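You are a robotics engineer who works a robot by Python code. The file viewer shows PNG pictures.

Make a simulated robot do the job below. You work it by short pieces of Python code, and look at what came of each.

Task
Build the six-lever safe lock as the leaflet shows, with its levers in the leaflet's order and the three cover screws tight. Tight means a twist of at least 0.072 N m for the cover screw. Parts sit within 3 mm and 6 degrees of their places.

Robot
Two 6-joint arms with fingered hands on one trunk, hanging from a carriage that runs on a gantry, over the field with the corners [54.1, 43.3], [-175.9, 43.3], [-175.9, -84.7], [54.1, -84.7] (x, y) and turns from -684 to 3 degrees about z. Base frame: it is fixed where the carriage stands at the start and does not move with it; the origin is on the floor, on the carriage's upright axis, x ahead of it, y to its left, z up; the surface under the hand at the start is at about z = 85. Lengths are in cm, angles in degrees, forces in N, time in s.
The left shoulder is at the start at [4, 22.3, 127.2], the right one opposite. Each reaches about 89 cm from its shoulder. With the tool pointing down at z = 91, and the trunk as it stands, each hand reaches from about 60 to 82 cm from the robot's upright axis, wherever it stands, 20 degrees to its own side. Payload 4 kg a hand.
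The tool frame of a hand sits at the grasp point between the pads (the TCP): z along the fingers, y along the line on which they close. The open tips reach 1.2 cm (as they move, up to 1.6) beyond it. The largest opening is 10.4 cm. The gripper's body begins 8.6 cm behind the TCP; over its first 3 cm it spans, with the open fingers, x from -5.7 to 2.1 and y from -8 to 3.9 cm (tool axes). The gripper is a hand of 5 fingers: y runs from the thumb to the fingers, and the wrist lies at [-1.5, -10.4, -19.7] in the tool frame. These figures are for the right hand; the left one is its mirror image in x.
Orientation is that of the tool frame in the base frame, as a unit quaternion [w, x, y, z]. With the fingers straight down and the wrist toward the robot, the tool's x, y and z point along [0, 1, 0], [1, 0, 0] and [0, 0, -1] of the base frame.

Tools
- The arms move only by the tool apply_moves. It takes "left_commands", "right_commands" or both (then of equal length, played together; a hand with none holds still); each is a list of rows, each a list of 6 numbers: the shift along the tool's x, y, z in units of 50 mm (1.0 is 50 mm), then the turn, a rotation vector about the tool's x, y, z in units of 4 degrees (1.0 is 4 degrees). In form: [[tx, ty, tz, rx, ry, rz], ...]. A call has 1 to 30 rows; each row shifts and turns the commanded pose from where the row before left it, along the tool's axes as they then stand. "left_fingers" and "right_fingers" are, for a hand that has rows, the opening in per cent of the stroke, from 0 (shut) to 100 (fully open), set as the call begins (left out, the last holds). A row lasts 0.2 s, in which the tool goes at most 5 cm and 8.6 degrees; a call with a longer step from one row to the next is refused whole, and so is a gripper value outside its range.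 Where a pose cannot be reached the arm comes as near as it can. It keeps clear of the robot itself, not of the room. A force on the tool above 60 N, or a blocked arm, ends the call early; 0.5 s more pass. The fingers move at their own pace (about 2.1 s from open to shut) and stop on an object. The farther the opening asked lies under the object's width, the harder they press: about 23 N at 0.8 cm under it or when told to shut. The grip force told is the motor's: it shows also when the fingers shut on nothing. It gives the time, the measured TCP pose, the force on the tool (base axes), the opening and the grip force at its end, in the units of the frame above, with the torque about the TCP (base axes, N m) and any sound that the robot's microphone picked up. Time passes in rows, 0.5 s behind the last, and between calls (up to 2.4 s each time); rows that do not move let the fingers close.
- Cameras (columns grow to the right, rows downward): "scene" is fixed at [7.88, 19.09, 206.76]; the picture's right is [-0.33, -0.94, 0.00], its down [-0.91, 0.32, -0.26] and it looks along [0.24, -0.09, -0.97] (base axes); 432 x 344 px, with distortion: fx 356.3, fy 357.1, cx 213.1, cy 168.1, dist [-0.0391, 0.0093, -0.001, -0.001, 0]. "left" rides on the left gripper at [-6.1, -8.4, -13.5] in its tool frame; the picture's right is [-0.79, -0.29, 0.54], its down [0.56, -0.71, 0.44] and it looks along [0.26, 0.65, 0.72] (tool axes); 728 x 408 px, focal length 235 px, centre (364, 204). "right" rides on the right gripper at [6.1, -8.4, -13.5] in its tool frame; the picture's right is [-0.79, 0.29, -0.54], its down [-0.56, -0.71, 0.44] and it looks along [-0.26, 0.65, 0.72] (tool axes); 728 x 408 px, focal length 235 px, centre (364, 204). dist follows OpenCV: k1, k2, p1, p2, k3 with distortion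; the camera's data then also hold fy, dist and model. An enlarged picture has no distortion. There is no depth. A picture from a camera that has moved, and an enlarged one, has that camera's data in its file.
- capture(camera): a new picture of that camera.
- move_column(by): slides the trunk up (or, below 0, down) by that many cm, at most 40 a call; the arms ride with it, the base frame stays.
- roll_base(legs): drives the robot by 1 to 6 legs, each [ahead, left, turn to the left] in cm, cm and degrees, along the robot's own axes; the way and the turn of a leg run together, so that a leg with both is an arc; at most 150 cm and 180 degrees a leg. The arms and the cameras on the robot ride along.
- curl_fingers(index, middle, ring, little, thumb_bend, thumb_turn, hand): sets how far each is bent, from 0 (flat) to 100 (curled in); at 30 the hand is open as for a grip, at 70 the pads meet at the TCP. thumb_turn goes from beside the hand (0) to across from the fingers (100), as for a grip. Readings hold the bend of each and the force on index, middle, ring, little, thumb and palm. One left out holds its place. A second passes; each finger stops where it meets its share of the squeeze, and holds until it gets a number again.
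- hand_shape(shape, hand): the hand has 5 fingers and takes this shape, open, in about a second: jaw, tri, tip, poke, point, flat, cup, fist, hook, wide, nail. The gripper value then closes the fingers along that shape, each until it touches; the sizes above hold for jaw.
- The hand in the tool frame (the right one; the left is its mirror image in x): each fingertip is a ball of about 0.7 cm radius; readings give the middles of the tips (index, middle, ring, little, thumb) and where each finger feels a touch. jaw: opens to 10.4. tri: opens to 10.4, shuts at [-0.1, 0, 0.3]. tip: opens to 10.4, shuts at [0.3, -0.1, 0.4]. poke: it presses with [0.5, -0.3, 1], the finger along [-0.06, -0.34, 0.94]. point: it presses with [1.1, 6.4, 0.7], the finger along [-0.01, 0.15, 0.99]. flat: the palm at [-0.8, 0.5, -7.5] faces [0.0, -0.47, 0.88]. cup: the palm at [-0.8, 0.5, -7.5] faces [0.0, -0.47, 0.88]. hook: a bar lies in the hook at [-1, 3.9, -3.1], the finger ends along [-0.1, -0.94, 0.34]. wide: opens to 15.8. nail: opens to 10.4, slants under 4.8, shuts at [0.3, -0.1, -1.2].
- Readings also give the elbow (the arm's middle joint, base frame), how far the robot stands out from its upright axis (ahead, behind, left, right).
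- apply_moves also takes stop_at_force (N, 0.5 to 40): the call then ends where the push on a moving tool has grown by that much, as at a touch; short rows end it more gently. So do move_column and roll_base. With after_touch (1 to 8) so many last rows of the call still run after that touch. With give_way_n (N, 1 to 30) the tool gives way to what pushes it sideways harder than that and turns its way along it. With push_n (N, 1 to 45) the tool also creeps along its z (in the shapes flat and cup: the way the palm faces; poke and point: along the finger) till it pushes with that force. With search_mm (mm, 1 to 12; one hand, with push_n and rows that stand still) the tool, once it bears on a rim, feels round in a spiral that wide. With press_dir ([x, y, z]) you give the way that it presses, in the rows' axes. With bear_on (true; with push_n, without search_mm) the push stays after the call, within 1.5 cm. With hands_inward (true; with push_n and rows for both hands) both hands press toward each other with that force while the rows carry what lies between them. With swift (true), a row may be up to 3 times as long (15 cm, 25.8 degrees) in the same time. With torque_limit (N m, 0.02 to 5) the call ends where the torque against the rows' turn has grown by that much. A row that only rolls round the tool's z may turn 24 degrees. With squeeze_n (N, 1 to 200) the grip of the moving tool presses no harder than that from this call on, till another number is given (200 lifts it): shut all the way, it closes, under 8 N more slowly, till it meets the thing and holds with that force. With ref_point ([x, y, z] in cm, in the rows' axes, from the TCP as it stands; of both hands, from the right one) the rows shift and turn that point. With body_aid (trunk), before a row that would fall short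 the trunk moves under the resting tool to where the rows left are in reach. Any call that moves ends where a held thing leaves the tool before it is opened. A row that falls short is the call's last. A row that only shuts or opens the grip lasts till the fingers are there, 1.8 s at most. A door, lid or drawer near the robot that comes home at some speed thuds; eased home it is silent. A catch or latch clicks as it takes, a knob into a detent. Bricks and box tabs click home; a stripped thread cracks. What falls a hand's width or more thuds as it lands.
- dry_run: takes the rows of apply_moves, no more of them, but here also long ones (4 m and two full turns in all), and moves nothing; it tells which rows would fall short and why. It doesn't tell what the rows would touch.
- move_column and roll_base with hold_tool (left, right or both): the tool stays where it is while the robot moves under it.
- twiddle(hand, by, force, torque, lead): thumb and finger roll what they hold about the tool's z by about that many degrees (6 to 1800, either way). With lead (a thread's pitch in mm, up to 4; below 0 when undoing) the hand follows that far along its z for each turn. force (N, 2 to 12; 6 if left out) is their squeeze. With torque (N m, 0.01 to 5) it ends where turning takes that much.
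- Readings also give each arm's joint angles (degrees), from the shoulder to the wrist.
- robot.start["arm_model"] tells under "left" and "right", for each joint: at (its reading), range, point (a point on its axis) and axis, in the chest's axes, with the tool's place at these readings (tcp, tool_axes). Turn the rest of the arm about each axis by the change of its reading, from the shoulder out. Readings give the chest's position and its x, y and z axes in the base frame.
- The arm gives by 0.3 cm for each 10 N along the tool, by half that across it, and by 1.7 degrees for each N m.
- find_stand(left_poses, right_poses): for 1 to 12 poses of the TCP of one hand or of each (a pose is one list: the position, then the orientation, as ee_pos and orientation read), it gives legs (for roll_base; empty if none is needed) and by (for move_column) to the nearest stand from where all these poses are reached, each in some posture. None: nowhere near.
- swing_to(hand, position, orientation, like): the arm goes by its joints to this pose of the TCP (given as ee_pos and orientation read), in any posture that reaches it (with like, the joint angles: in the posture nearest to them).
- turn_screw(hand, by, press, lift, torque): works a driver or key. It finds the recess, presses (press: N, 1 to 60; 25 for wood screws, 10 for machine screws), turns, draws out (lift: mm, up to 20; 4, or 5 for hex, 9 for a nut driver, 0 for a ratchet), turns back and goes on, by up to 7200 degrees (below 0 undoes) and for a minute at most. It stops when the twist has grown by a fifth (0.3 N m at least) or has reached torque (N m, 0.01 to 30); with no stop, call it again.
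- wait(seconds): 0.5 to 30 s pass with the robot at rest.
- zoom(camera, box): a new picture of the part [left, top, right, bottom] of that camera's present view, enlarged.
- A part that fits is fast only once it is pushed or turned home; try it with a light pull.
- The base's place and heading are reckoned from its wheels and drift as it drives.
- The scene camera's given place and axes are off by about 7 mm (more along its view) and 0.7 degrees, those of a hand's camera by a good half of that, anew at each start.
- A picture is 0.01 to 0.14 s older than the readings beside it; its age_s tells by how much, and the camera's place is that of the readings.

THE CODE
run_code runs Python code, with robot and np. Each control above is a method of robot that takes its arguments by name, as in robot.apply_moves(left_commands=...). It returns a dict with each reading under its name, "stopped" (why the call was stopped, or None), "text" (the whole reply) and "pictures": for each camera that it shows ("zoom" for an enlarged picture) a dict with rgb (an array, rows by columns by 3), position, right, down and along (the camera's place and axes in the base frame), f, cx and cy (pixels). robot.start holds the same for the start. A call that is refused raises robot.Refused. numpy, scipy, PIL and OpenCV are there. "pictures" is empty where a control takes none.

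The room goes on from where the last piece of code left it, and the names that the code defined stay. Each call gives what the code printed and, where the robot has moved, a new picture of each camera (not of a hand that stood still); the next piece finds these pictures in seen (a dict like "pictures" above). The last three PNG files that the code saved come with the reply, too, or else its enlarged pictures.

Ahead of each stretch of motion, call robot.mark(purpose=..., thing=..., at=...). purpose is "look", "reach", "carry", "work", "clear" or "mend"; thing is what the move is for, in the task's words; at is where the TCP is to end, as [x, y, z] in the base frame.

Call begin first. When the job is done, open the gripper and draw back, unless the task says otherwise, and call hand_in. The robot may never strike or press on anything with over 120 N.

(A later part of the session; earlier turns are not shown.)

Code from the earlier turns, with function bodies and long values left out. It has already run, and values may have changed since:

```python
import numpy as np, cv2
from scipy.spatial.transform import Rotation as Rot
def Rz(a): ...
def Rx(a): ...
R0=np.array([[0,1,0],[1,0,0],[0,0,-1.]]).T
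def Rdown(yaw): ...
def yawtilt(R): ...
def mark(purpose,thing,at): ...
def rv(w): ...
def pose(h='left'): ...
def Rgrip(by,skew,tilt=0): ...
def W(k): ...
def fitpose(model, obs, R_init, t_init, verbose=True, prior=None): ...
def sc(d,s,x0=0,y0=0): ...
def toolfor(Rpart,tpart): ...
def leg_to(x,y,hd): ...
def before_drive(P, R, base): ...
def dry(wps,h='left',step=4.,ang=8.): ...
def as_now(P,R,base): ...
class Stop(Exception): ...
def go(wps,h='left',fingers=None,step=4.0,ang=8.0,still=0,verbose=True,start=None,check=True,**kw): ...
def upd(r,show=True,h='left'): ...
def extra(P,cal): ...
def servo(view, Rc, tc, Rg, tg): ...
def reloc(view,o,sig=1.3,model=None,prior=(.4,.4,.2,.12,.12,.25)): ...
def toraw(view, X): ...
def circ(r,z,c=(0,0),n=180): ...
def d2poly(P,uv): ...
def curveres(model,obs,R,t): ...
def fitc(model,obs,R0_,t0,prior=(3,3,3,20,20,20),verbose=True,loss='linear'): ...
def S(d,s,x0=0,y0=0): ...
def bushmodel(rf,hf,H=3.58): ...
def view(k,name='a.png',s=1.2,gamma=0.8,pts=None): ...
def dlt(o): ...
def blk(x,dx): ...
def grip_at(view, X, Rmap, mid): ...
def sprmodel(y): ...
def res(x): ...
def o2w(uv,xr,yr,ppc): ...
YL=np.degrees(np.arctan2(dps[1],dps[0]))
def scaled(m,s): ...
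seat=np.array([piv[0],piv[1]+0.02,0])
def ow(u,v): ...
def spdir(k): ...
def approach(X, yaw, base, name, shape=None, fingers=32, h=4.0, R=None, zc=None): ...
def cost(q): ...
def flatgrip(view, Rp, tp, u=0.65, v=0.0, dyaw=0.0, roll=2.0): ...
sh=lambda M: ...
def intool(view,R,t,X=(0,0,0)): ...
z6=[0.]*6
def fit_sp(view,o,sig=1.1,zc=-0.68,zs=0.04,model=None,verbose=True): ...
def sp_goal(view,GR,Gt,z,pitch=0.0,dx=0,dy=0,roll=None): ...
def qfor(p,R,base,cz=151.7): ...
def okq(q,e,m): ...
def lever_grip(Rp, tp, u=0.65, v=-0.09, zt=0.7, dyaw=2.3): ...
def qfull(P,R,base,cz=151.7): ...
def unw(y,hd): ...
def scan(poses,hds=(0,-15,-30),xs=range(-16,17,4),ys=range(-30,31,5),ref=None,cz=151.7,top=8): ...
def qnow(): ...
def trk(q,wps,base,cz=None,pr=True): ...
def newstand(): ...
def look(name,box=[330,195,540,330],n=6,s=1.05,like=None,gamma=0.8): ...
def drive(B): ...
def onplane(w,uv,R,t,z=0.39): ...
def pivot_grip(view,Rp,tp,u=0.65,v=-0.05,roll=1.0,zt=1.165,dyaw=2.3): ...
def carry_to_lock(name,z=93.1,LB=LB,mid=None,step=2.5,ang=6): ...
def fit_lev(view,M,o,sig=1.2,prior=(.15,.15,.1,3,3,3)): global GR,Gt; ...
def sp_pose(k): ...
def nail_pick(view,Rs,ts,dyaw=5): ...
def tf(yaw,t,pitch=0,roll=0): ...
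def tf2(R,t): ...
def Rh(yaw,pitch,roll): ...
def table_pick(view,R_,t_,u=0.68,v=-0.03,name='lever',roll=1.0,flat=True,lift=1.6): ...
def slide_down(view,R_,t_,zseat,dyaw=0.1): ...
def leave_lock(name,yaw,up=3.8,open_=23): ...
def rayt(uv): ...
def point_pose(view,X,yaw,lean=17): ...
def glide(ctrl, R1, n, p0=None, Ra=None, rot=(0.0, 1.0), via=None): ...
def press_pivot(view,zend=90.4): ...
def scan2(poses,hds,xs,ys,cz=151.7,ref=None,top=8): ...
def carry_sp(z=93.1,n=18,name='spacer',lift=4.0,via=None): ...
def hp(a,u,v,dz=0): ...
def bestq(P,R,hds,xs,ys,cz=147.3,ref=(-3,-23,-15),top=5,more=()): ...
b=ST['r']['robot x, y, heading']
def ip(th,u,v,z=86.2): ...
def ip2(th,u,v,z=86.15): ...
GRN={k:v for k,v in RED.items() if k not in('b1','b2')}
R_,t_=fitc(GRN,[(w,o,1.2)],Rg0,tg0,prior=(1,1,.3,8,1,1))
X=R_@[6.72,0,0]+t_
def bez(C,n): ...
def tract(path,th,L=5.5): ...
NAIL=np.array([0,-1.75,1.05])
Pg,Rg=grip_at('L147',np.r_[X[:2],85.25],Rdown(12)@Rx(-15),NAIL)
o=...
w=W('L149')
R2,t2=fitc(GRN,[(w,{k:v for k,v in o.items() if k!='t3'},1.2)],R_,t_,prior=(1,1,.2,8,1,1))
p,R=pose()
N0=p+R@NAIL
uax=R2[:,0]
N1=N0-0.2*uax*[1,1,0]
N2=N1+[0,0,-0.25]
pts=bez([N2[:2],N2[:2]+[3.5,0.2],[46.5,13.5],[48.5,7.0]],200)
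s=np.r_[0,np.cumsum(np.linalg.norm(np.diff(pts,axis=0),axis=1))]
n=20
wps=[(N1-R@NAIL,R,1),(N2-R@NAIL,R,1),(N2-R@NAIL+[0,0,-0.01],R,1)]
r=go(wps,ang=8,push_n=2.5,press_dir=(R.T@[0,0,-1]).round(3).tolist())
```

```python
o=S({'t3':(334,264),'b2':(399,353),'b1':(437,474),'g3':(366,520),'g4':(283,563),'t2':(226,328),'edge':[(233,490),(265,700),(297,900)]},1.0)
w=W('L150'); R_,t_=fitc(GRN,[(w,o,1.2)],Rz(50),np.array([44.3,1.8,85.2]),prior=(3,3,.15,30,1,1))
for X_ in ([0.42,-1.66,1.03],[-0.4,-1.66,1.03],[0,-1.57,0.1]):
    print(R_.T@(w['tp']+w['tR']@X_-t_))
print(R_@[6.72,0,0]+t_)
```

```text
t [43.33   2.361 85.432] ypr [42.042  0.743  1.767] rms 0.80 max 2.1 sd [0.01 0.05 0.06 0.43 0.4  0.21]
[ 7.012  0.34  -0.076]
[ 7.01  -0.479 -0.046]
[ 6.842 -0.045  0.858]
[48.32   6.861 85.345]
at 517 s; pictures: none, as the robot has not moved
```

```python
p,R=pose(); w=W('L150'); C=R_@[6.4,0,0]+t_; zN=(w['tp']+w['tR']@NAIL)[2]; print(C,zN)
Rm=Rdown(43)@Rx(-15)
def np_(th,u,v,dz=0): return grip_at('L150',np.r_[(C+Rz(th)@[u-6.4,v,0])[:2],zN+dz],Rm,NAIL)
A=[(p+[0,0,0.9],R,0.9),(*np_(42,4.5,-1.6,1.3),2.0),(*np_(42,1.6,-2.5,0.9),1.6),(*np_(42,1.3,-2.55,0.3),0.6),(*np_(42,1.3,-2.55,-0.4),0.2)]
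ths=np.linspace(42,-48,19)
Bp=[(*np_(th,1.3,-(1.5+0.05+0.4*abs(np.cos(np.radians(th-43))))),1.0) for th in ths]
trk(qnow(),A+Bp,b); mark('work','green lever',Bp[-1][0])
r=go(A,stop_at_force=2.0); print(r['left_finger forces'])
if not r['stopped']: raise Stop('no touch')
dz=pose()[0][2]-Bp[0][0][2]; print('dz',dz)
r=go([(P+[0,0,dz+0.03],Rr,1.0) for P,Rr,_ in Bp],push_n=1.2,press_dir=(Rm.T@[0,0,-1]).round(3).tolist()); print(r['left_finger forces'])
look('L151',[300,160,560,380],n=4,s=1.0)
```

```text
[48.083  6.646 85.349] 85.23543988560762
q [-13.   9.  79. -50. -49.  91.] margin 23 J2min -0 err 0.00 ymax 4 maxstep 4
t=521.1 stop=stopped in row 11 (left hand): the force on the tool changed by as much as was asked; the commanded pose now lies on the row's line, as far along as the tool got pos=[47.05, 2.32, 86.65] ypr=[ 42.9 -14.7   0.2] F=[0.1, 0.3, 0.3] open=1.53 grip=0.0
  | left_touch: [-, -, -, -, [-0.3, -1.84, 1.27]]
  | stops so far: 1
  | stopped in row 11 (left hand): the force on the tool changed by as much as was asked; the commanded pose now lies on the row's line, as far along as the tool got
[0.0, 0.0, 0.0, 0.0, 0.4, 0.0]
dz -0.06446187879033971
t=525.3 stop=None pos=[44.52, 10.32, 86.55] ypr=[ 43.4 -14.7   0.1] F=[-0.4, -0.8, 2.1] open=1.49 grip=0.0
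  | left_touch: [-, -, -, -, [-0.36, -1.74, 1.29]]
  | stops so far: 1
[0.1, 0.0, 0.0, 0.0, 2.3, 0.0]
at 525 s; pictures: scene, left, a.png
```

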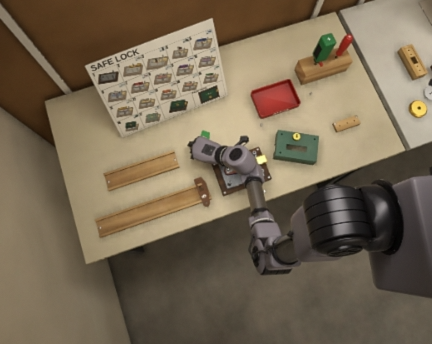

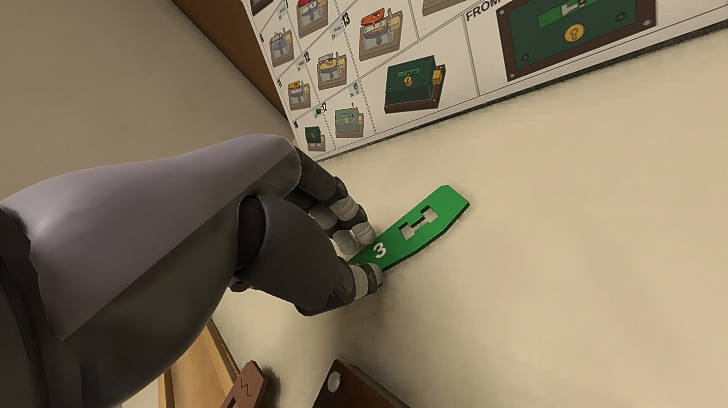

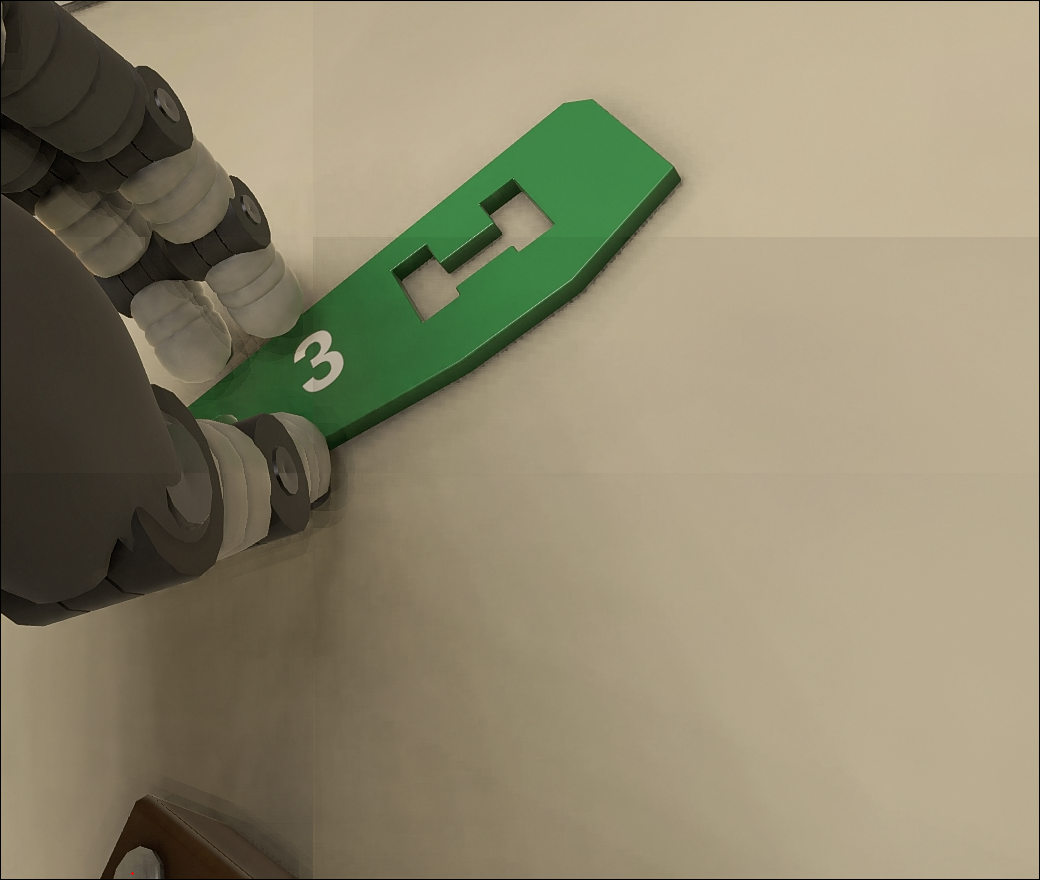

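```python
o=S({'t1':(563,103),'t2':(593,99),'t3':(676,167),'b2':(574,280),'b1':(462,361),'g2':(513,178),'g1':(554,224),'g4':(390,271),'g3':(423,321),'edge':[(190,406),(330,294),(450,196)]},1.0)
w=W('L151'); R_,t_=fitc(GRN,[(w,o,1.2)],Rz(-45),np.array([43.7,11.4,85.25]),prior=(3,3,.15,30,1,1))
Rq=Rz(Rot.from_matrix(R_).as_euler('ZYX',degrees=True)[0])
Pg,Rg=pivot_grip('L151',Rq,t_,u=0.68,v=-0.03,roll=1.0,zt=1.0); print(Pg,yawtilt(Rg))
p,R=pose(); mark('reach','green lever',Pg)
wps=[(p+[-0.1,-0.1,0.5],R,0.5)]+glide([p+[-0.1,-0.1,1.3],Pg+[0,0,1.0]],Rg,5,p0=p+[-0.1,-0.1,0.5],Ra=R)
r=go(wps,fingers=28,ang=8.5); print(r['left_finger forces'],r['left_fingertips'])
look('L152',[310,160,540,330],n=5,s=1.1)
```

```text
t [43.815 11.767 85.215] ypr [-39.223   0.632   0.562] rms 1.01 max 2.0 sd [0.04 0.04 0.06 0.34 0.36 0.27]
[44.334 11.327 86.215] [53.077  1.    -0.   ]
t=527.0 stop=None pos=[44.35, 11.2, 87.08] ypr=[52.8  0.9 -0.3] F=[-0.1, 0.7, -0.2] open=2.92 grip=0.1
  | stops so far: 1
[0.0, 0.0, 0.0, 0.0, 0.0, 0.0] [[-0.67, 2.16, 0.34], [1.03, 2.19, 0.42], [2.62, -0.72, -5.46], [4.15, -0.97, -6.28], [-0.06, -2.25, 0.37]]
at 527 s; pictures: scene, left, a.png
```

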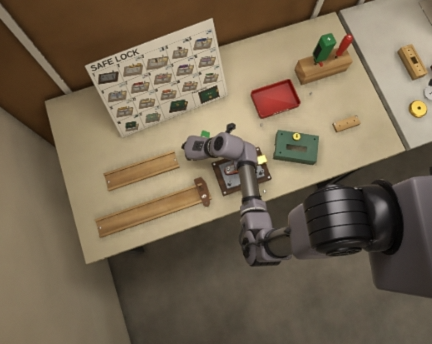

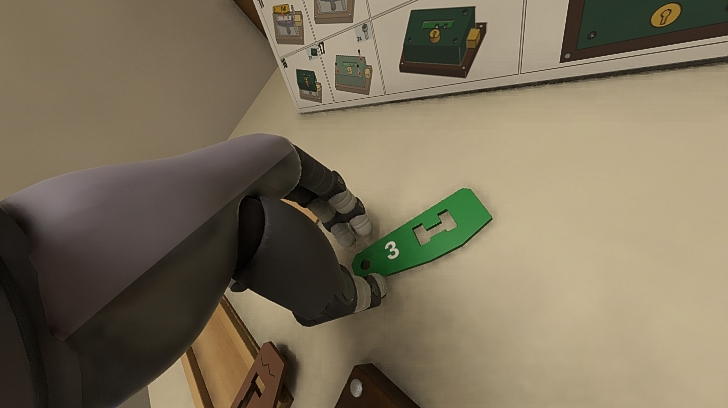

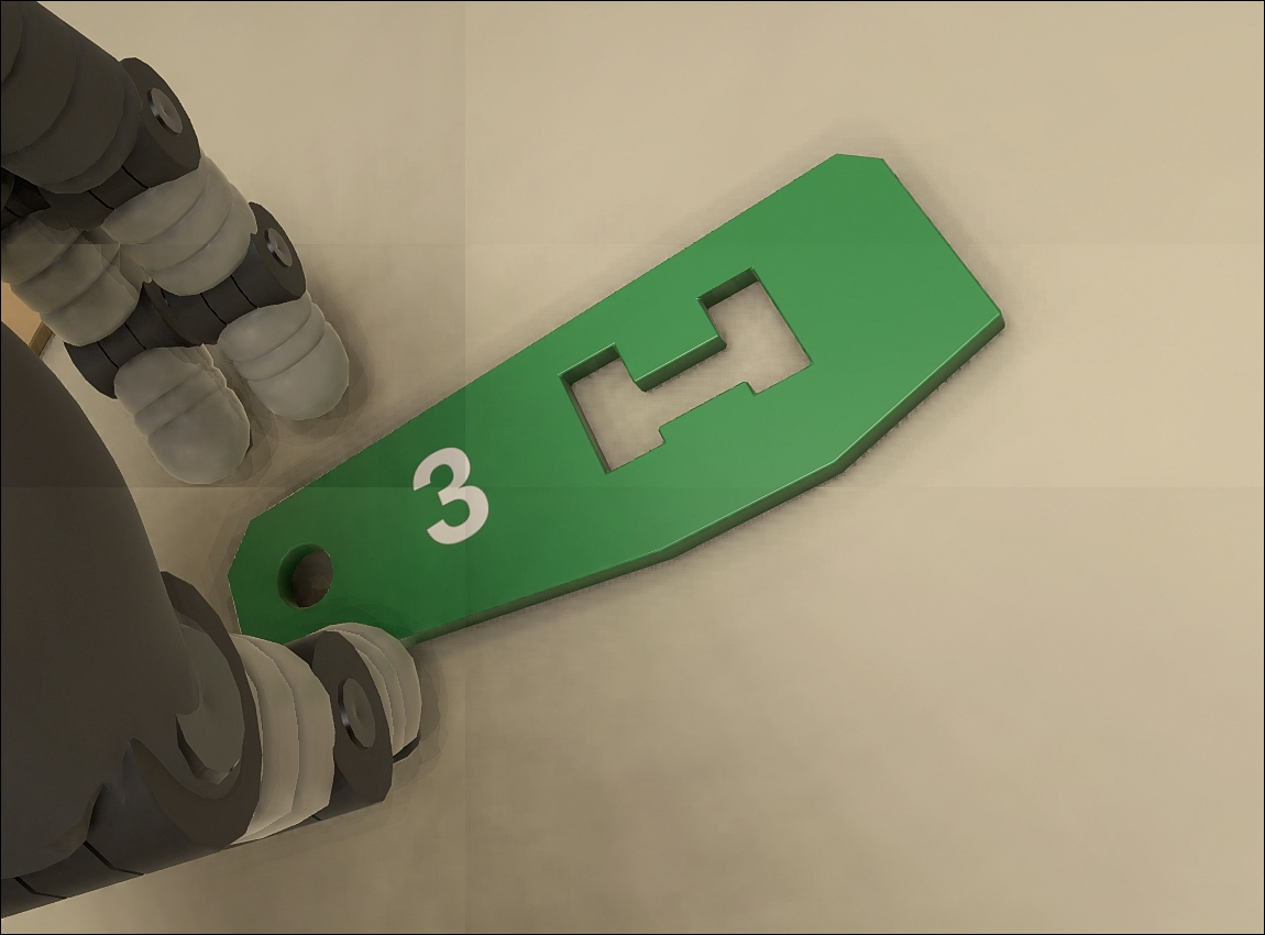

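```python
o=S({'c':(305,576),'p4':(250,519),'p3':(228,575),'t1':(837,153),'t2':(883,158),'t3':(1001,314),'b2':(836,461),'b1':(662,550),'g2':(753,267),'g1':(813,364),'g4':(559,376),'g3':(607,474)},1.1)
w=W('L152'); R_,t_=fitc(GRN,[(w,o,1.2)],R_,t_,prior=(1,1,.15,8,1,1))
Rq=Rz(Rot.from_matrix(R_).as_euler('ZYX',degrees=True)[0])
Pg,Rg=pivot_grip('L152',Rq,t_,u=4.3,v=-0.2,roll=1.0,zt=1.0); print(Pg,yawtilt(Rg))
trk(qnow(),[(Pg,Rg)],b); mark('reach','green lever',Pg)
r=go(glide([Pg+[0,0,1.0],Pg+[0,0,0.5]],Rg,4),fingers=35,ang=8.5); print(r['left_fingertips'])
r=go([(Pg+[0,0,-0.5],Rg,0.2)],stop_at_force=3); print(r['left_finger forces'])
if not r['stopped']: raise Stop('no touch')
look('L153',[310,160,540,330],n=5,s=1.1)
```

```text
t [43.771 11.838 85.143] ypr [-39.383   0.816   0.837] rms 0.95 max 2.3 sd [0.01 0.01 0.02 0.46 0.36 0.12]
[46.978  8.969 86.143] [52.917  1.    -0.   ]
q [ -3.  10.  78. -26. -64.  79.] margin 33 J2min 10 err 0.00 ymax 6 maxstep 4
t=528.2 stop=None pos=[47.22, 8.86, 86.81] ypr=[53.4  1.   0. ] F=[-0.2, 0.0, -0.2] open=3.61 grip=0.1
  | stops so far: 1
[[-0.89, 2.51, 0.4], [0.96, 2.55, 0.43], [2.62, -0.72, -5.46], [4.15, -0.97, -6.28], [0.01, -2.54, 0.3]]
t=529.8 stop=stopped in row 6 (left hand): the force on the tool changed by as much as was asked; the commanded pose now lies on the row's line, as far along as the tool got pos=[46.87, 8.96, 86.23] ypr=[53.4  0.8  0.1] F=[0.7, 0.9, -0.1] open=3.58 grip=0.0
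  | left_touch: [[-1.15, 2.65, 1.17], -, -, -, -]
  | stops so far: 1
  | stopped in row 6 (left hand): the force on the tool changed by as much as was asked; the commanded pose now lies on the row's line, as far along as the tool got
[0.7, 0.0, 0.0, 0.0, 0.0, 0.0]
at 530 s; pictures: scene, left, a.png
```

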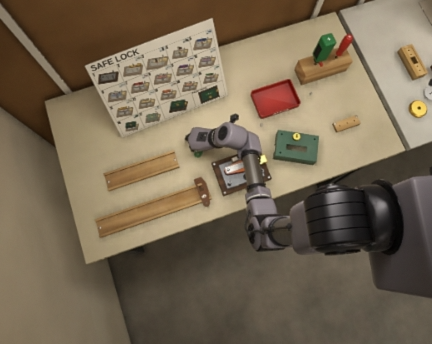

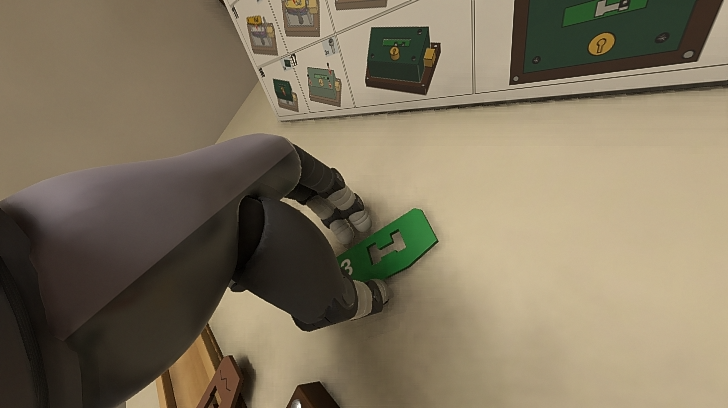

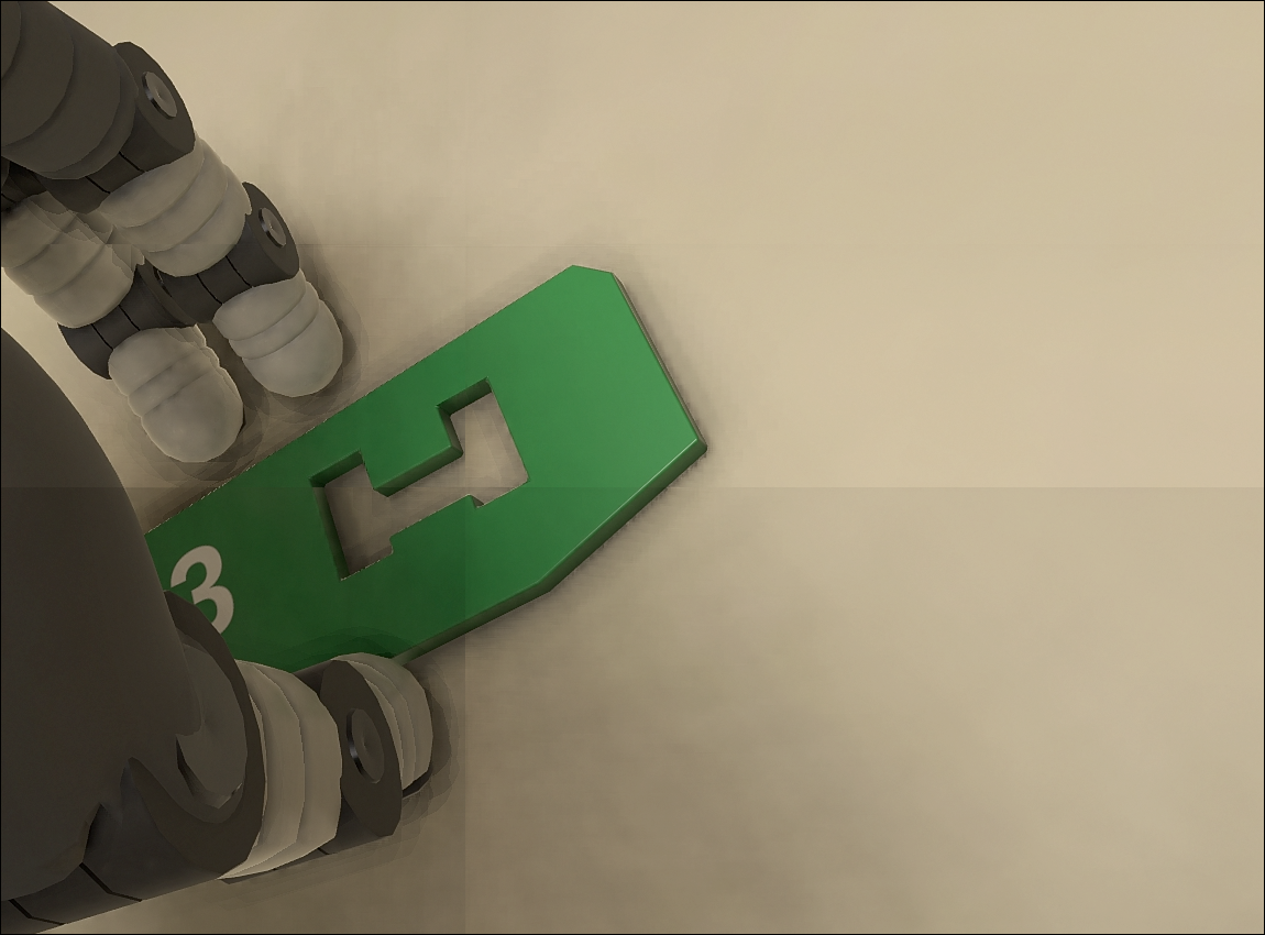

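```python
r=upd(robot.apply_moves(left_commands=[z6]*3,push_n=4),False); print(r['left_finger forces'])
r=upd(robot.apply_moves(left_commands=[z6]*7,left_fingers=0,squeeze_n=11,push_n=4)); print(r['left_fingertips'],r['left_finger forces'])
f=r['left_finger forces']
if min(f[0],f[1],f[4])>=0.8 and r['left_opening']>1.5:
    p,R=pose(); mark('carry','green lever',[33.7,0,92])
    r=go([(p+[0,0,0.4],R,0.2),(p+[0,0,1.6],R,0.6)],still=1); print(r['left_fingertips'],r['left_finger forces'])
look('L154',[310,160,540,330],n=5,s=1.1)
```

```text
[2.7, 0.9, 0.1, 0.1, 0.0, 0.0]
t=532.6 stop=None pos=[47.02, 9.0, 86.2] ypr=[52.8  1.1 -0.3] F=[0.18, 0.32, 4.87] open=2.42 grip=5.0
  | left_touch: [[-0.66, 1.58, 0.89], [0.91, 1.59, 0.89], -, -, [-0.05, -1.58, 0.99]]
  | stops so far: 1
[[-0.71, 1.77, 0.29], [1.03, 1.85, 0.4], [2.76, -0.55, -6.03], [4.24, -0.9, -6.64], [0.02, -1.59, 0.18]] [1.1, 2.2, 0.1, 0.1, 4.1, 0.1]
t=534.1 stop=None pos=[46.97, 8.96, 87.67] ypr=[52.9  1.2 -0.3] F=[-0.1, 0.0, 0.3] open=2.24 grip=11.1
  | left_touch: [[-1.09, 1.67, 1.05], [0.73, 1.76, 1.16], -, -, [0.0, -1.67, 1.09]]
  | stops so far: 1
[[-0.74, 1.65, 0.35], [1.03, 1.85, 0.4], [2.7, -0.59, -6.56], [4.37, -0.72, -6.99], [-0.01, -1.5, 0.16]] [2.6, 4.1, 0.1, 0.0, 6.4, 0.0]
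at 534 s; pictures: scene, left, a.png
```

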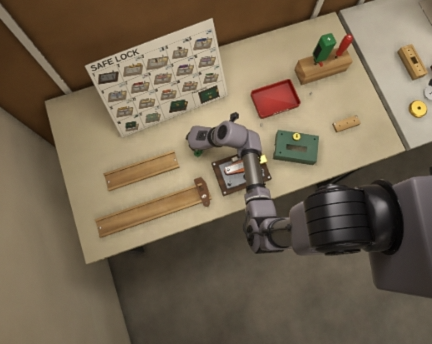

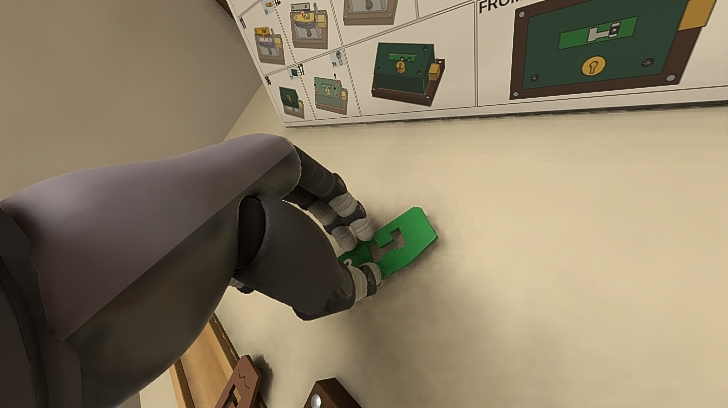

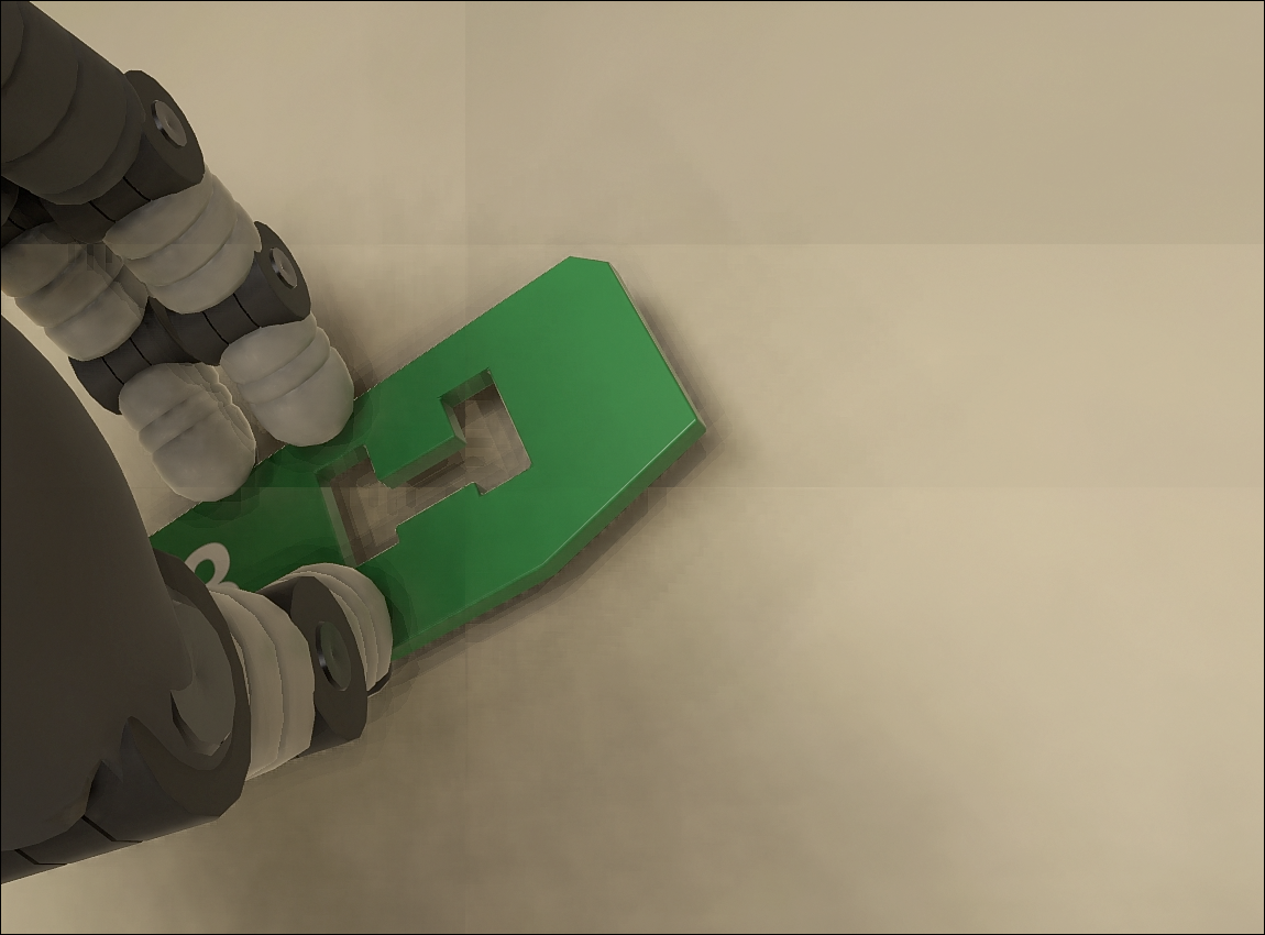

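```python
o=S({'t1':(570,256),'t2':(609,262),'t3':(696,418),'b2':(540,566),'g2':(490,368),'g1':(533,465),'g4':(319,471),'g3':(356,568),'edge':[(148,537),(255,467),(380,385),(480,317)]},1.1)
Gt,GR=intool('L152',R_,t_); GR=R0.T@Rz(-92.3)@Rx(1); Gt=np.array([4.3,0.1,1.15])
R_,t_=fit_lev('L154',GRN,o,prior=(.5,.4,.12,5,3,3))
Rt=Rz(YL)@GR.T; Pt=np.array([seat[0],seat[1],92.9])-Rt@Gt; p,R=pose(); print(Pt,yawtilt(Rt))
wps=glide([p+[-0.3,0,5.0],[43,6.5,95.2],Pt+[2.5,1.5,0.9],Pt],Rt,22,rot=(0.05,0.92))
trk(qnow(),wps,b)
for P,R1,_ in wps[::2]:
    Rl=R1@GR; tl=P+R1@Gt; print(P.round(1),yawtilt(R1).round(0),'tail',(Rl@[9.2,0,0]+tl).round(1),'head',(Rl@[-1.2,0,0]+tl).round(1))
```

```text
t [43.91  11.869 86.126] ypr [-38.981  -0.78   -0.317] rms 0.95 max 3.3 sd [0.02 0.03 0.05 0.48 0.46 0.23]
in tool [4.2  0.53 1.44] [-91.7  -0.6   0.8]
[33.331 -0.092 94.301] [1.777 0.81  0.596]
q [-32.   4. 121. -11. -54.  23.] margin 23 J2min 4 err 0.00 ymax 6 maxstep 4
[46.9  8.9 87.9] [53.  1. -0.] tail [51.   6.1 86.6] head [43.  12.6 86.4]
[46.8  8.9 89. ] [50.  1. -0.] tail [50.7  5.8 87.6] head [43.  12.7 87.5]
[46.3  8.6 90.3] [46.  1. -0.] tail [50.   5.3 89. ] head [42.8 12.7 88.9]
[45.3  8.  91.8] [40.  1. -0.] tail [48.7  4.3 90.5] head [42.3 12.5 90.3]
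[43.8  6.9 93.1] [33.  1.  0.] tail [46.7  2.9 91.7] head [41.3 11.8 91.6]
[41.8  5.6 94. ] [26.  1.  0.] tail [44.2  1.2 92.6] head [39.9 10.7 92.6]
[39.5  4.  94.6] [19.  1.  0.] tail [41.3 -0.6 93.2] head [38.2  9.3 93.1]
[37.3  2.5 94.8] [13.  1.  0.] tail [38.6 -2.3 93.4] head [36.6  7.9 93.3]
[35.4  1.3 94.7] [7. 1. 1.] tail [36.3 -3.6 93.3] head [35.3  6.7 93.3]
[34.2  0.4 94.5] [3. 1. 1.] tail [34.7 -4.5 93.1] head [34.4  5.9 93.1]
[33.5  0.  94.4] [2. 1. 1.] tail [33.9 -5.  93. ] head [33.9  5.4 93. ]
at 534 s; pictures: none, as the robot has not moved
```

```python
G0=(GR.copy(),Gt.copy())
o3=S({'t1':(573,265),'t2':(612,272),'t3':(698,438),'b2':(540,579),'g2':(489,377),'g1':(530,480),'g4':(309,481),'g3':(341,580),'edge':[(146,532),(260,463),(380,387),(480,324)]},1.1)
for vw,oo in (('L153',o3),('L154',o)):
    GR=R0.T@Rz(-92.3)@Rx(1); Gt=np.array([4.3,0.1,1.15])
    Ra_,ta_=fit_lev(vw,GRN,oo,prior=(.5,.4,.5,5,3,3))
    for X in ([3.3,1.35,0.39],[5.0,1.41,0.39],[4.4,-1.93,0.39]): print(intool(vw,Ra_,ta_,X)[0].round(2))
GR,Gt=G0
```

```text
t [43.803 11.749 85.364] ypr [-39.178   1.257   0.608] rms 1.13 max 2.4 sd [0.02 0.03 0.06 0.49 0.49 0.24]
in tool [4.24 0.33 0.94] [-92.3   1.3   1.3]
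[0.88 1.54 0.6 ]
[-0.82  1.53  0.64]
[-0.08 -1.78  0.7 ]
t [43.93  11.901 86.057] ypr [-39.147  -1.105  -0.043] rms 0.91 max 2.8 sd [0.02 0.03 0.06 0.48 0.49 0.24]
in tool [4.2  0.57 1.5 ] [-91.9  -0.9   1.1]
[0.87 1.8  1.04]
[-0.83  1.8   1.01]
[-0.12 -1.52  1.08]
at 534 s; pictures: none, as the robot has not moved
```

```python
p,R=pose(); mark('mend','green lever',p+[0,0,-1.5])
r=go([(p+[0,0,-0.7],R,0.7),(p+[0,0,-1.5],R,0.2)],stop_at_force=2.0); print(r['left_finger forces'])
r=upd(robot.apply_moves(left_commands=[[0,0.02,0,0,0,0],[0,0.0,0.04,0,0,0],z6,z6],left_fingers=30,push_n=4),False); print(r['left_ee_pos'],r['left_fingertips'],r['left_finger forces'])
r=upd(robot.apply_moves(left_commands=[z6]*10,left_fingers=0,squeeze_n=12,push_n=4)); print(r['left_fingertips'],r['left_finger forces'])
look('L155',[310,160,540,330],n=5,s=1.1)
```

```text
t=535.9 stop=stopped in row 5 (left hand): the force on the tool changed by as much as was asked; the commanded pose now lies on the row's line, as far along as the tool got pos=[47.15, 8.94, 86.43] ypr=[52.9  1.2 -0.3] F=[-0.4, 0.6, -1.0] open=2.25 grip=11.4
  | left_touch: [[-1.04, 1.6, 1.08], [0.66, 1.64, 1.16], -, -, [-0.02, -1.77, 1.14]]
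  | stops so far: 1
  | stopped in row 5 (left hand): the force on the tool changed by as much as was asked; the commanded pose now lies on the row's line, as far along as the tool got
[2.8, 4.5, 0.1, 0.0, 6.7, 0.1]
[47.17, 9.12, 86.14] [[-0.84, 2.19, 0.33], [1.01, 2.35, 0.45], [2.6, -0.65, -5.57], [4.19, -0.89, -6.16], [0.05, -2.39, 0.25]] [0.7, 3.6, 0.0, 0.0, 0.5, 0.1]
t=540.0 stop=None pos=[47.2, 9.04, 86.31] ypr=[52.8  1.1 -0.3] F=[0.67, 0.6, 4.67] open=1.75 grip=11.8
  | left_touch: [[-1.01, 1.06, 0.96], [0.65, 1.01, 1.1], -, -, [0.35, -2.02, 1.13]]
  | stops so far: 1
[[-0.7, 1.19, 0.39], [0.94, 1.37, 0.39], [2.65, -0.52, -6.42], [4.25, -0.71, -6.97], [-0.04, -1.99, 0.29]] [3.4, 7.1, 0.1, 0.0, 9.5, 0.0]
at 540 s; pictures: scene, left, a.png
```

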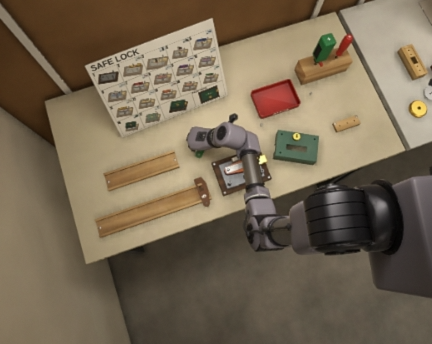

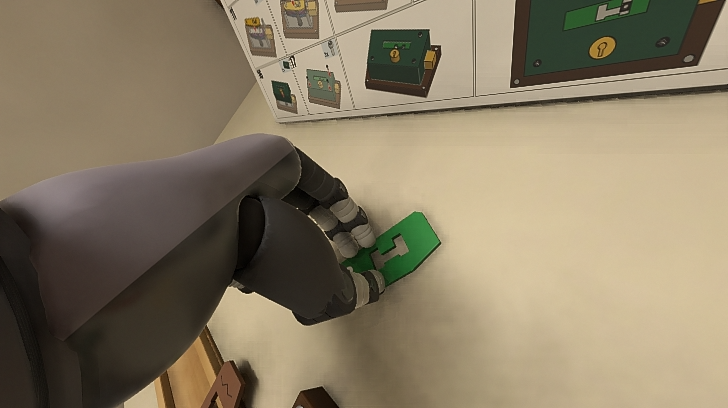

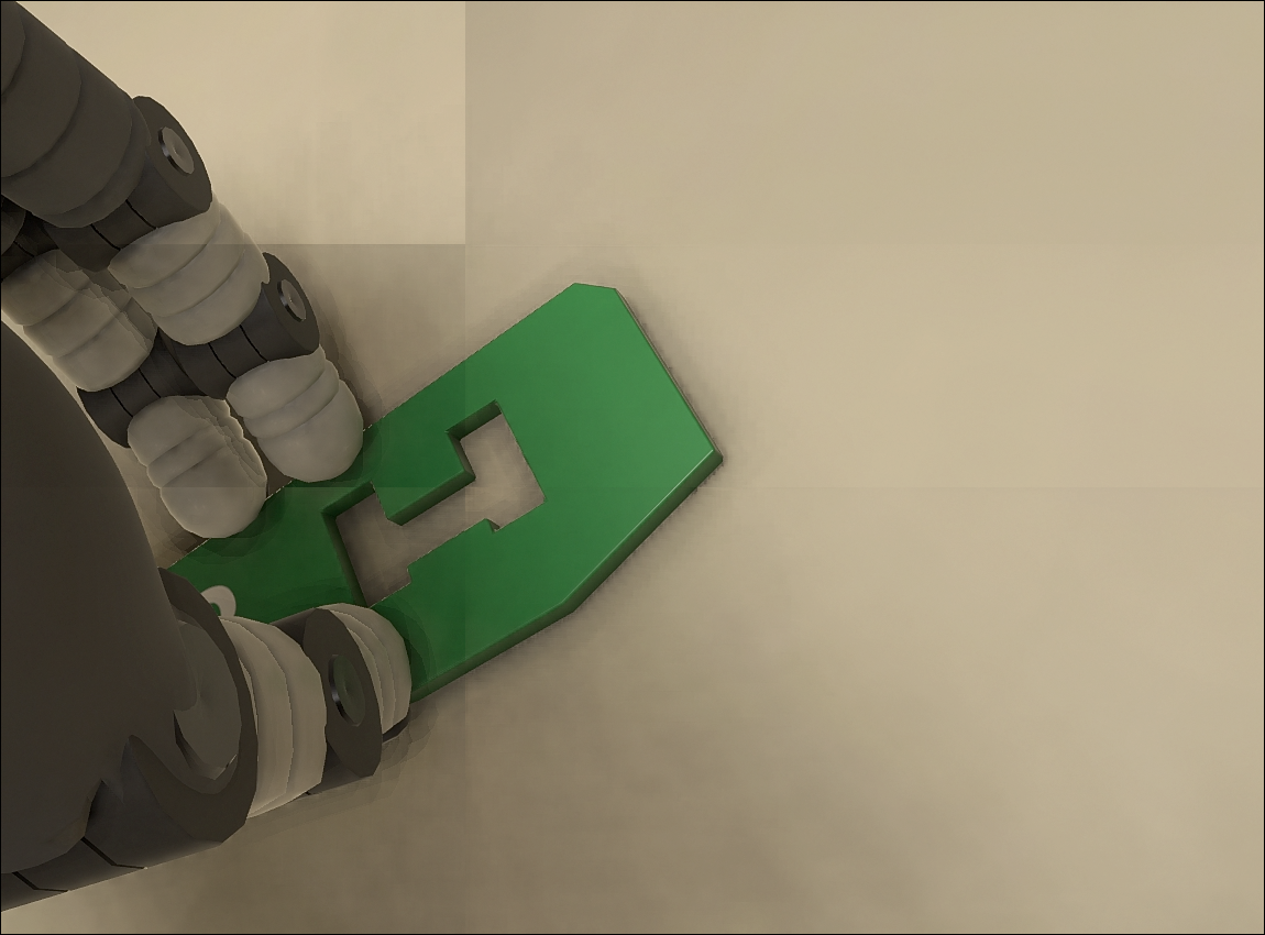

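```python
o=S({'t1':(574,282),'t2':(615,288),'t3':(714,449),'b2':(561,604),'g2':(498,400),'g1':(547,500),'g4':(322,515),'edge':[(170,567),(280,490),(390,413),(480,349)]},1.1)
GR=R0.T@Rz(-92.3)@Rx(1); Gt=np.array([4.3,0.1,1.15]); Ra_,ta_=fit_lev('L155',GRN,o,prior=(.5,.4,.5,5,3,3))
p,R=pose(); mark('carry','green lever',[33.7,0,92])
r=go([(p+[0,0,0.4],R,0.2),(p+[0,0,1.6],R,0.6)],still=1); print(r['left_fingertips'],r['left_finger forces'])
look('L156',[310,160,540,330],n=5,s=1.1)
```

```text
t [43.551 11.447 85.151] ypr [-36.474  -0.02    0.763] rms 0.76 max 2.4 sd [0.02 0.04 0.07 0.54 0.57 0.24]
in tool [ 4.24 -0.38  1.14] [-89.1   0.2   1.7]
t=541.2 stop=None pos=[47.04, 9.04, 87.87] ypr=[52.8  1.3 -0.2] F=[0.6, 0.3, -0.4] open=1.74 grip=11.7
  | left_touch: [[-0.98, 1.24, 1.13], [0.73, 1.1, 1.16], -, -, [0.27, -2.1, 1.16]]
  | stops so far: 1
[[-0.7, 1.19, 0.39], [0.94, 1.37, 0.39], [2.75, -0.51, -6.49], [4.33, -0.76, -7.03], [-0.04, -1.99, 0.29]] [3.1, 5.3, 0.0, 0.0, 9.1, 0.1]
at 541 s; pictures: scene, left, a.png
```

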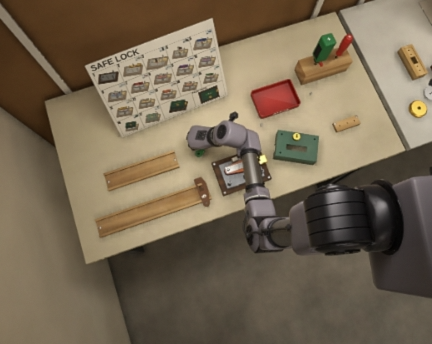

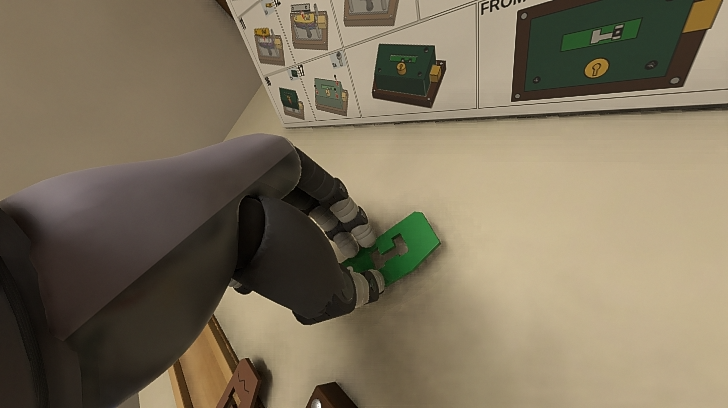

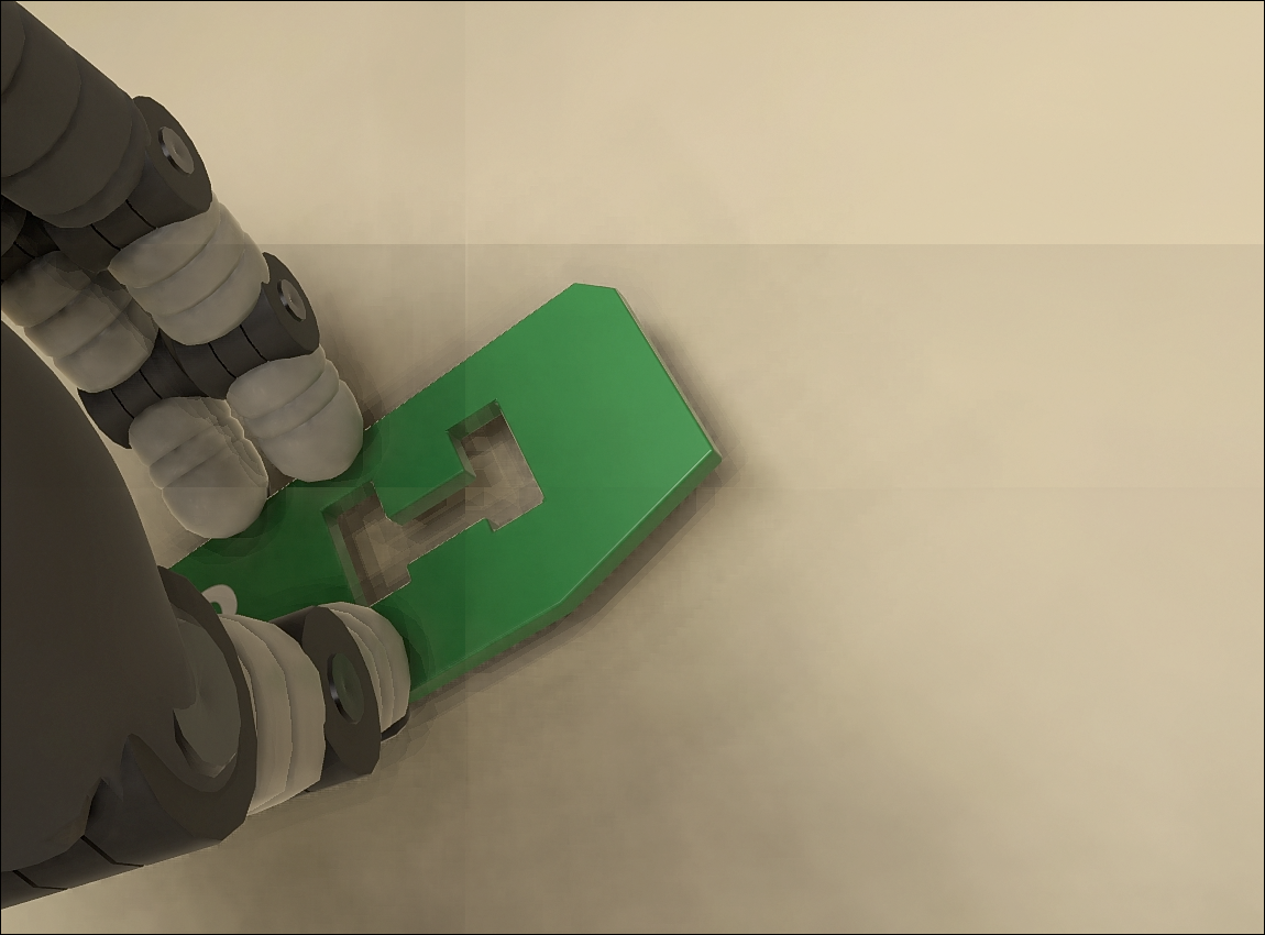

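```python
Rt=Rz(YL)@GR.T; Pt=np.array([seat[0],seat[1],92.75])-Rt@Gt; p,R=pose(); print(Pt,yawtilt(Rt))
wps=glide([p+[-0.3,0,5.0],[43,6.5,95.0],Pt+[2.5,1.5,0.9],Pt],Rt,22,rot=(0.05,0.92))
mark('carry','green lever',Pt)
r=go(wps,ang=8.5); print(r['left_fingertips'],r['left_finger forces'])
look('L157',[320,175,560,400],n=5,s=1.0)
```

```text
[34.063 -0.109 93.892] [-0.801  1.713 -0.206]
t=545.9 stop=None pos=[34.1, -0.28, 93.94] ypr=[-0.2  1.5 -0.3] F=[0.4, -0.1, -0.5] open=1.73 grip=12.2
  | left_touch: [[-1.06, 1.21, 1.04], [0.72, 1.15, 1.13], -, -, [0.36, -2.13, 1.14]]
  | stops so far: 1
[[-0.7, 1.19, 0.39], [0.94, 1.37, 0.39], [2.75, -0.51, -6.49], [4.33, -0.76, -7.03], [-0.04, -1.99, 0.29]] [3.2, 5.1, 0.0, 0.0, 8.9, 0.0]
at 546 s; pictures: scene, left, a.png
```

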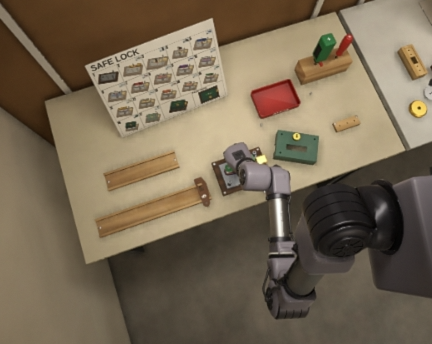

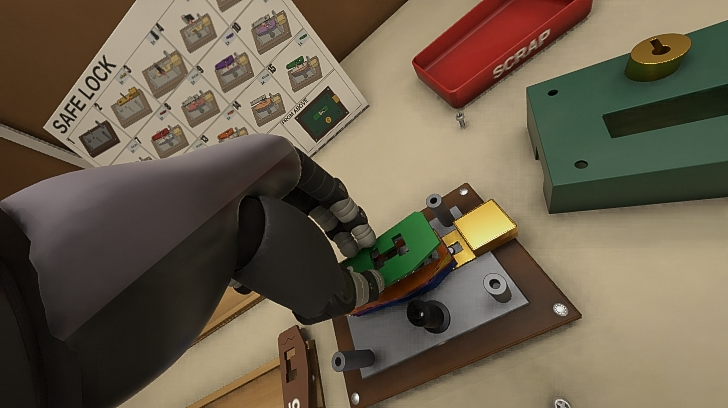

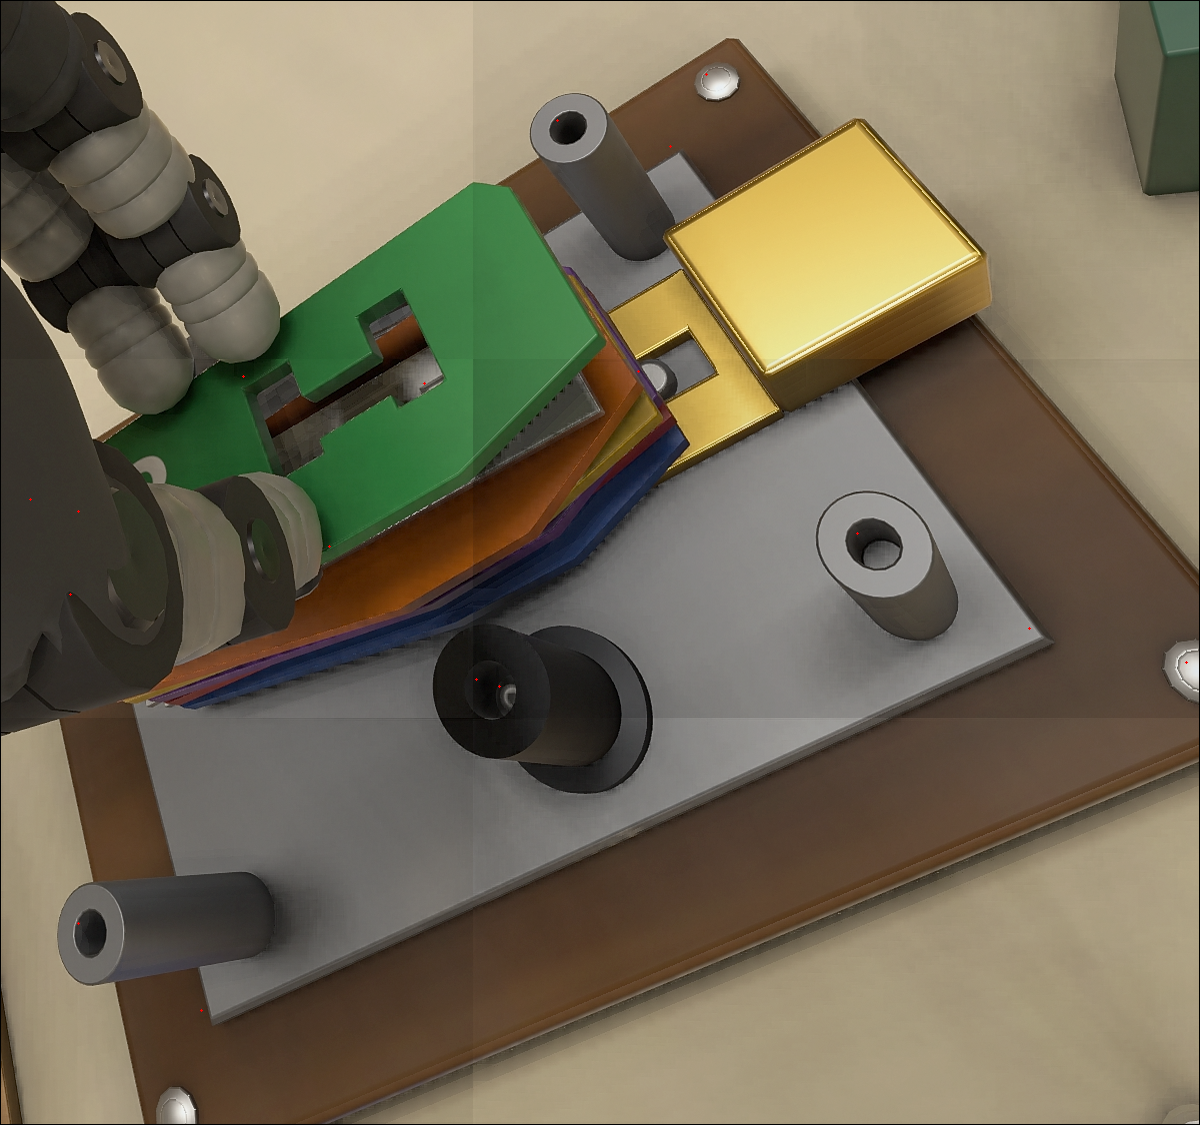

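```python
reloc('L157',S({'bushtop':(491,690),'PN':(874,544),'PF':(568,128),'PL':(90,933),'cNL':(212,1019),'cFR':(681,153),'wFR':(717,82),'cNR':(1044,637)},1.0))
o=S({'t1':(474,182),'t2':(511,187),'t3':(600,333),'b2':(461,474),'g2':(404,288),'g1':(448,380),'g4':(244,392),'edge':[(103,443),(200,375),(300,302),(400,233)]},1.0)
R_,t_=fit_lev('L157',GRN,o,prior=(.1,.1,.06,2,1,1))
Pn,Rn=servo('L157',R_,t_,Rz(YL),np.r_[seat[:2],92.1]); print(Pn-pose()[0],yawtilt(Rn))
r=go([(Pn+[0,0,0.35],Rn,0.25),(Pn,Rn,0.2)],ang=2,stop_at_force=2.5); print(r['left_finger forces'])
look('L158',[320,175,560,400],n=5,s=1.0,like='L157')
```

```text
reloc L157 [ 0.152  0.077  0.12   0.    -0.012 -0.021] px [1.3 0.2 1.1 1.  0.6 0.3 1.3 0.7]
t [33.824  3.994 92.829] ypr [-89.605  -0.18    0.113] rms 0.77 max 1.7 sd [0.03 0.01 0.04 0.39 0.49 0.2 ]
in tool [ 4.23 -0.37  1.15] [-89.3   0.1   1.5]
[-0.14   0.137 -0.743] [-0.651  1.52  -0.091]
t=547.1 stop=None pos=[33.82, -0.25, 93.17] ypr=[-0.6  2.  -0.1] F=[0.2, -0.4, 0.3] open=1.73 grip=11.5
  | left_touch: [[-1.02, 1.23, 1.09], [0.64, 1.14, 1.12], -, -, [0.21, -2.05, 1.06]]
  | stops so far: 1
[3.2, 5.0, 0.0, 0.0, 8.9, 0.0]
at 547 s; pictures: scene, left, a.png
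```

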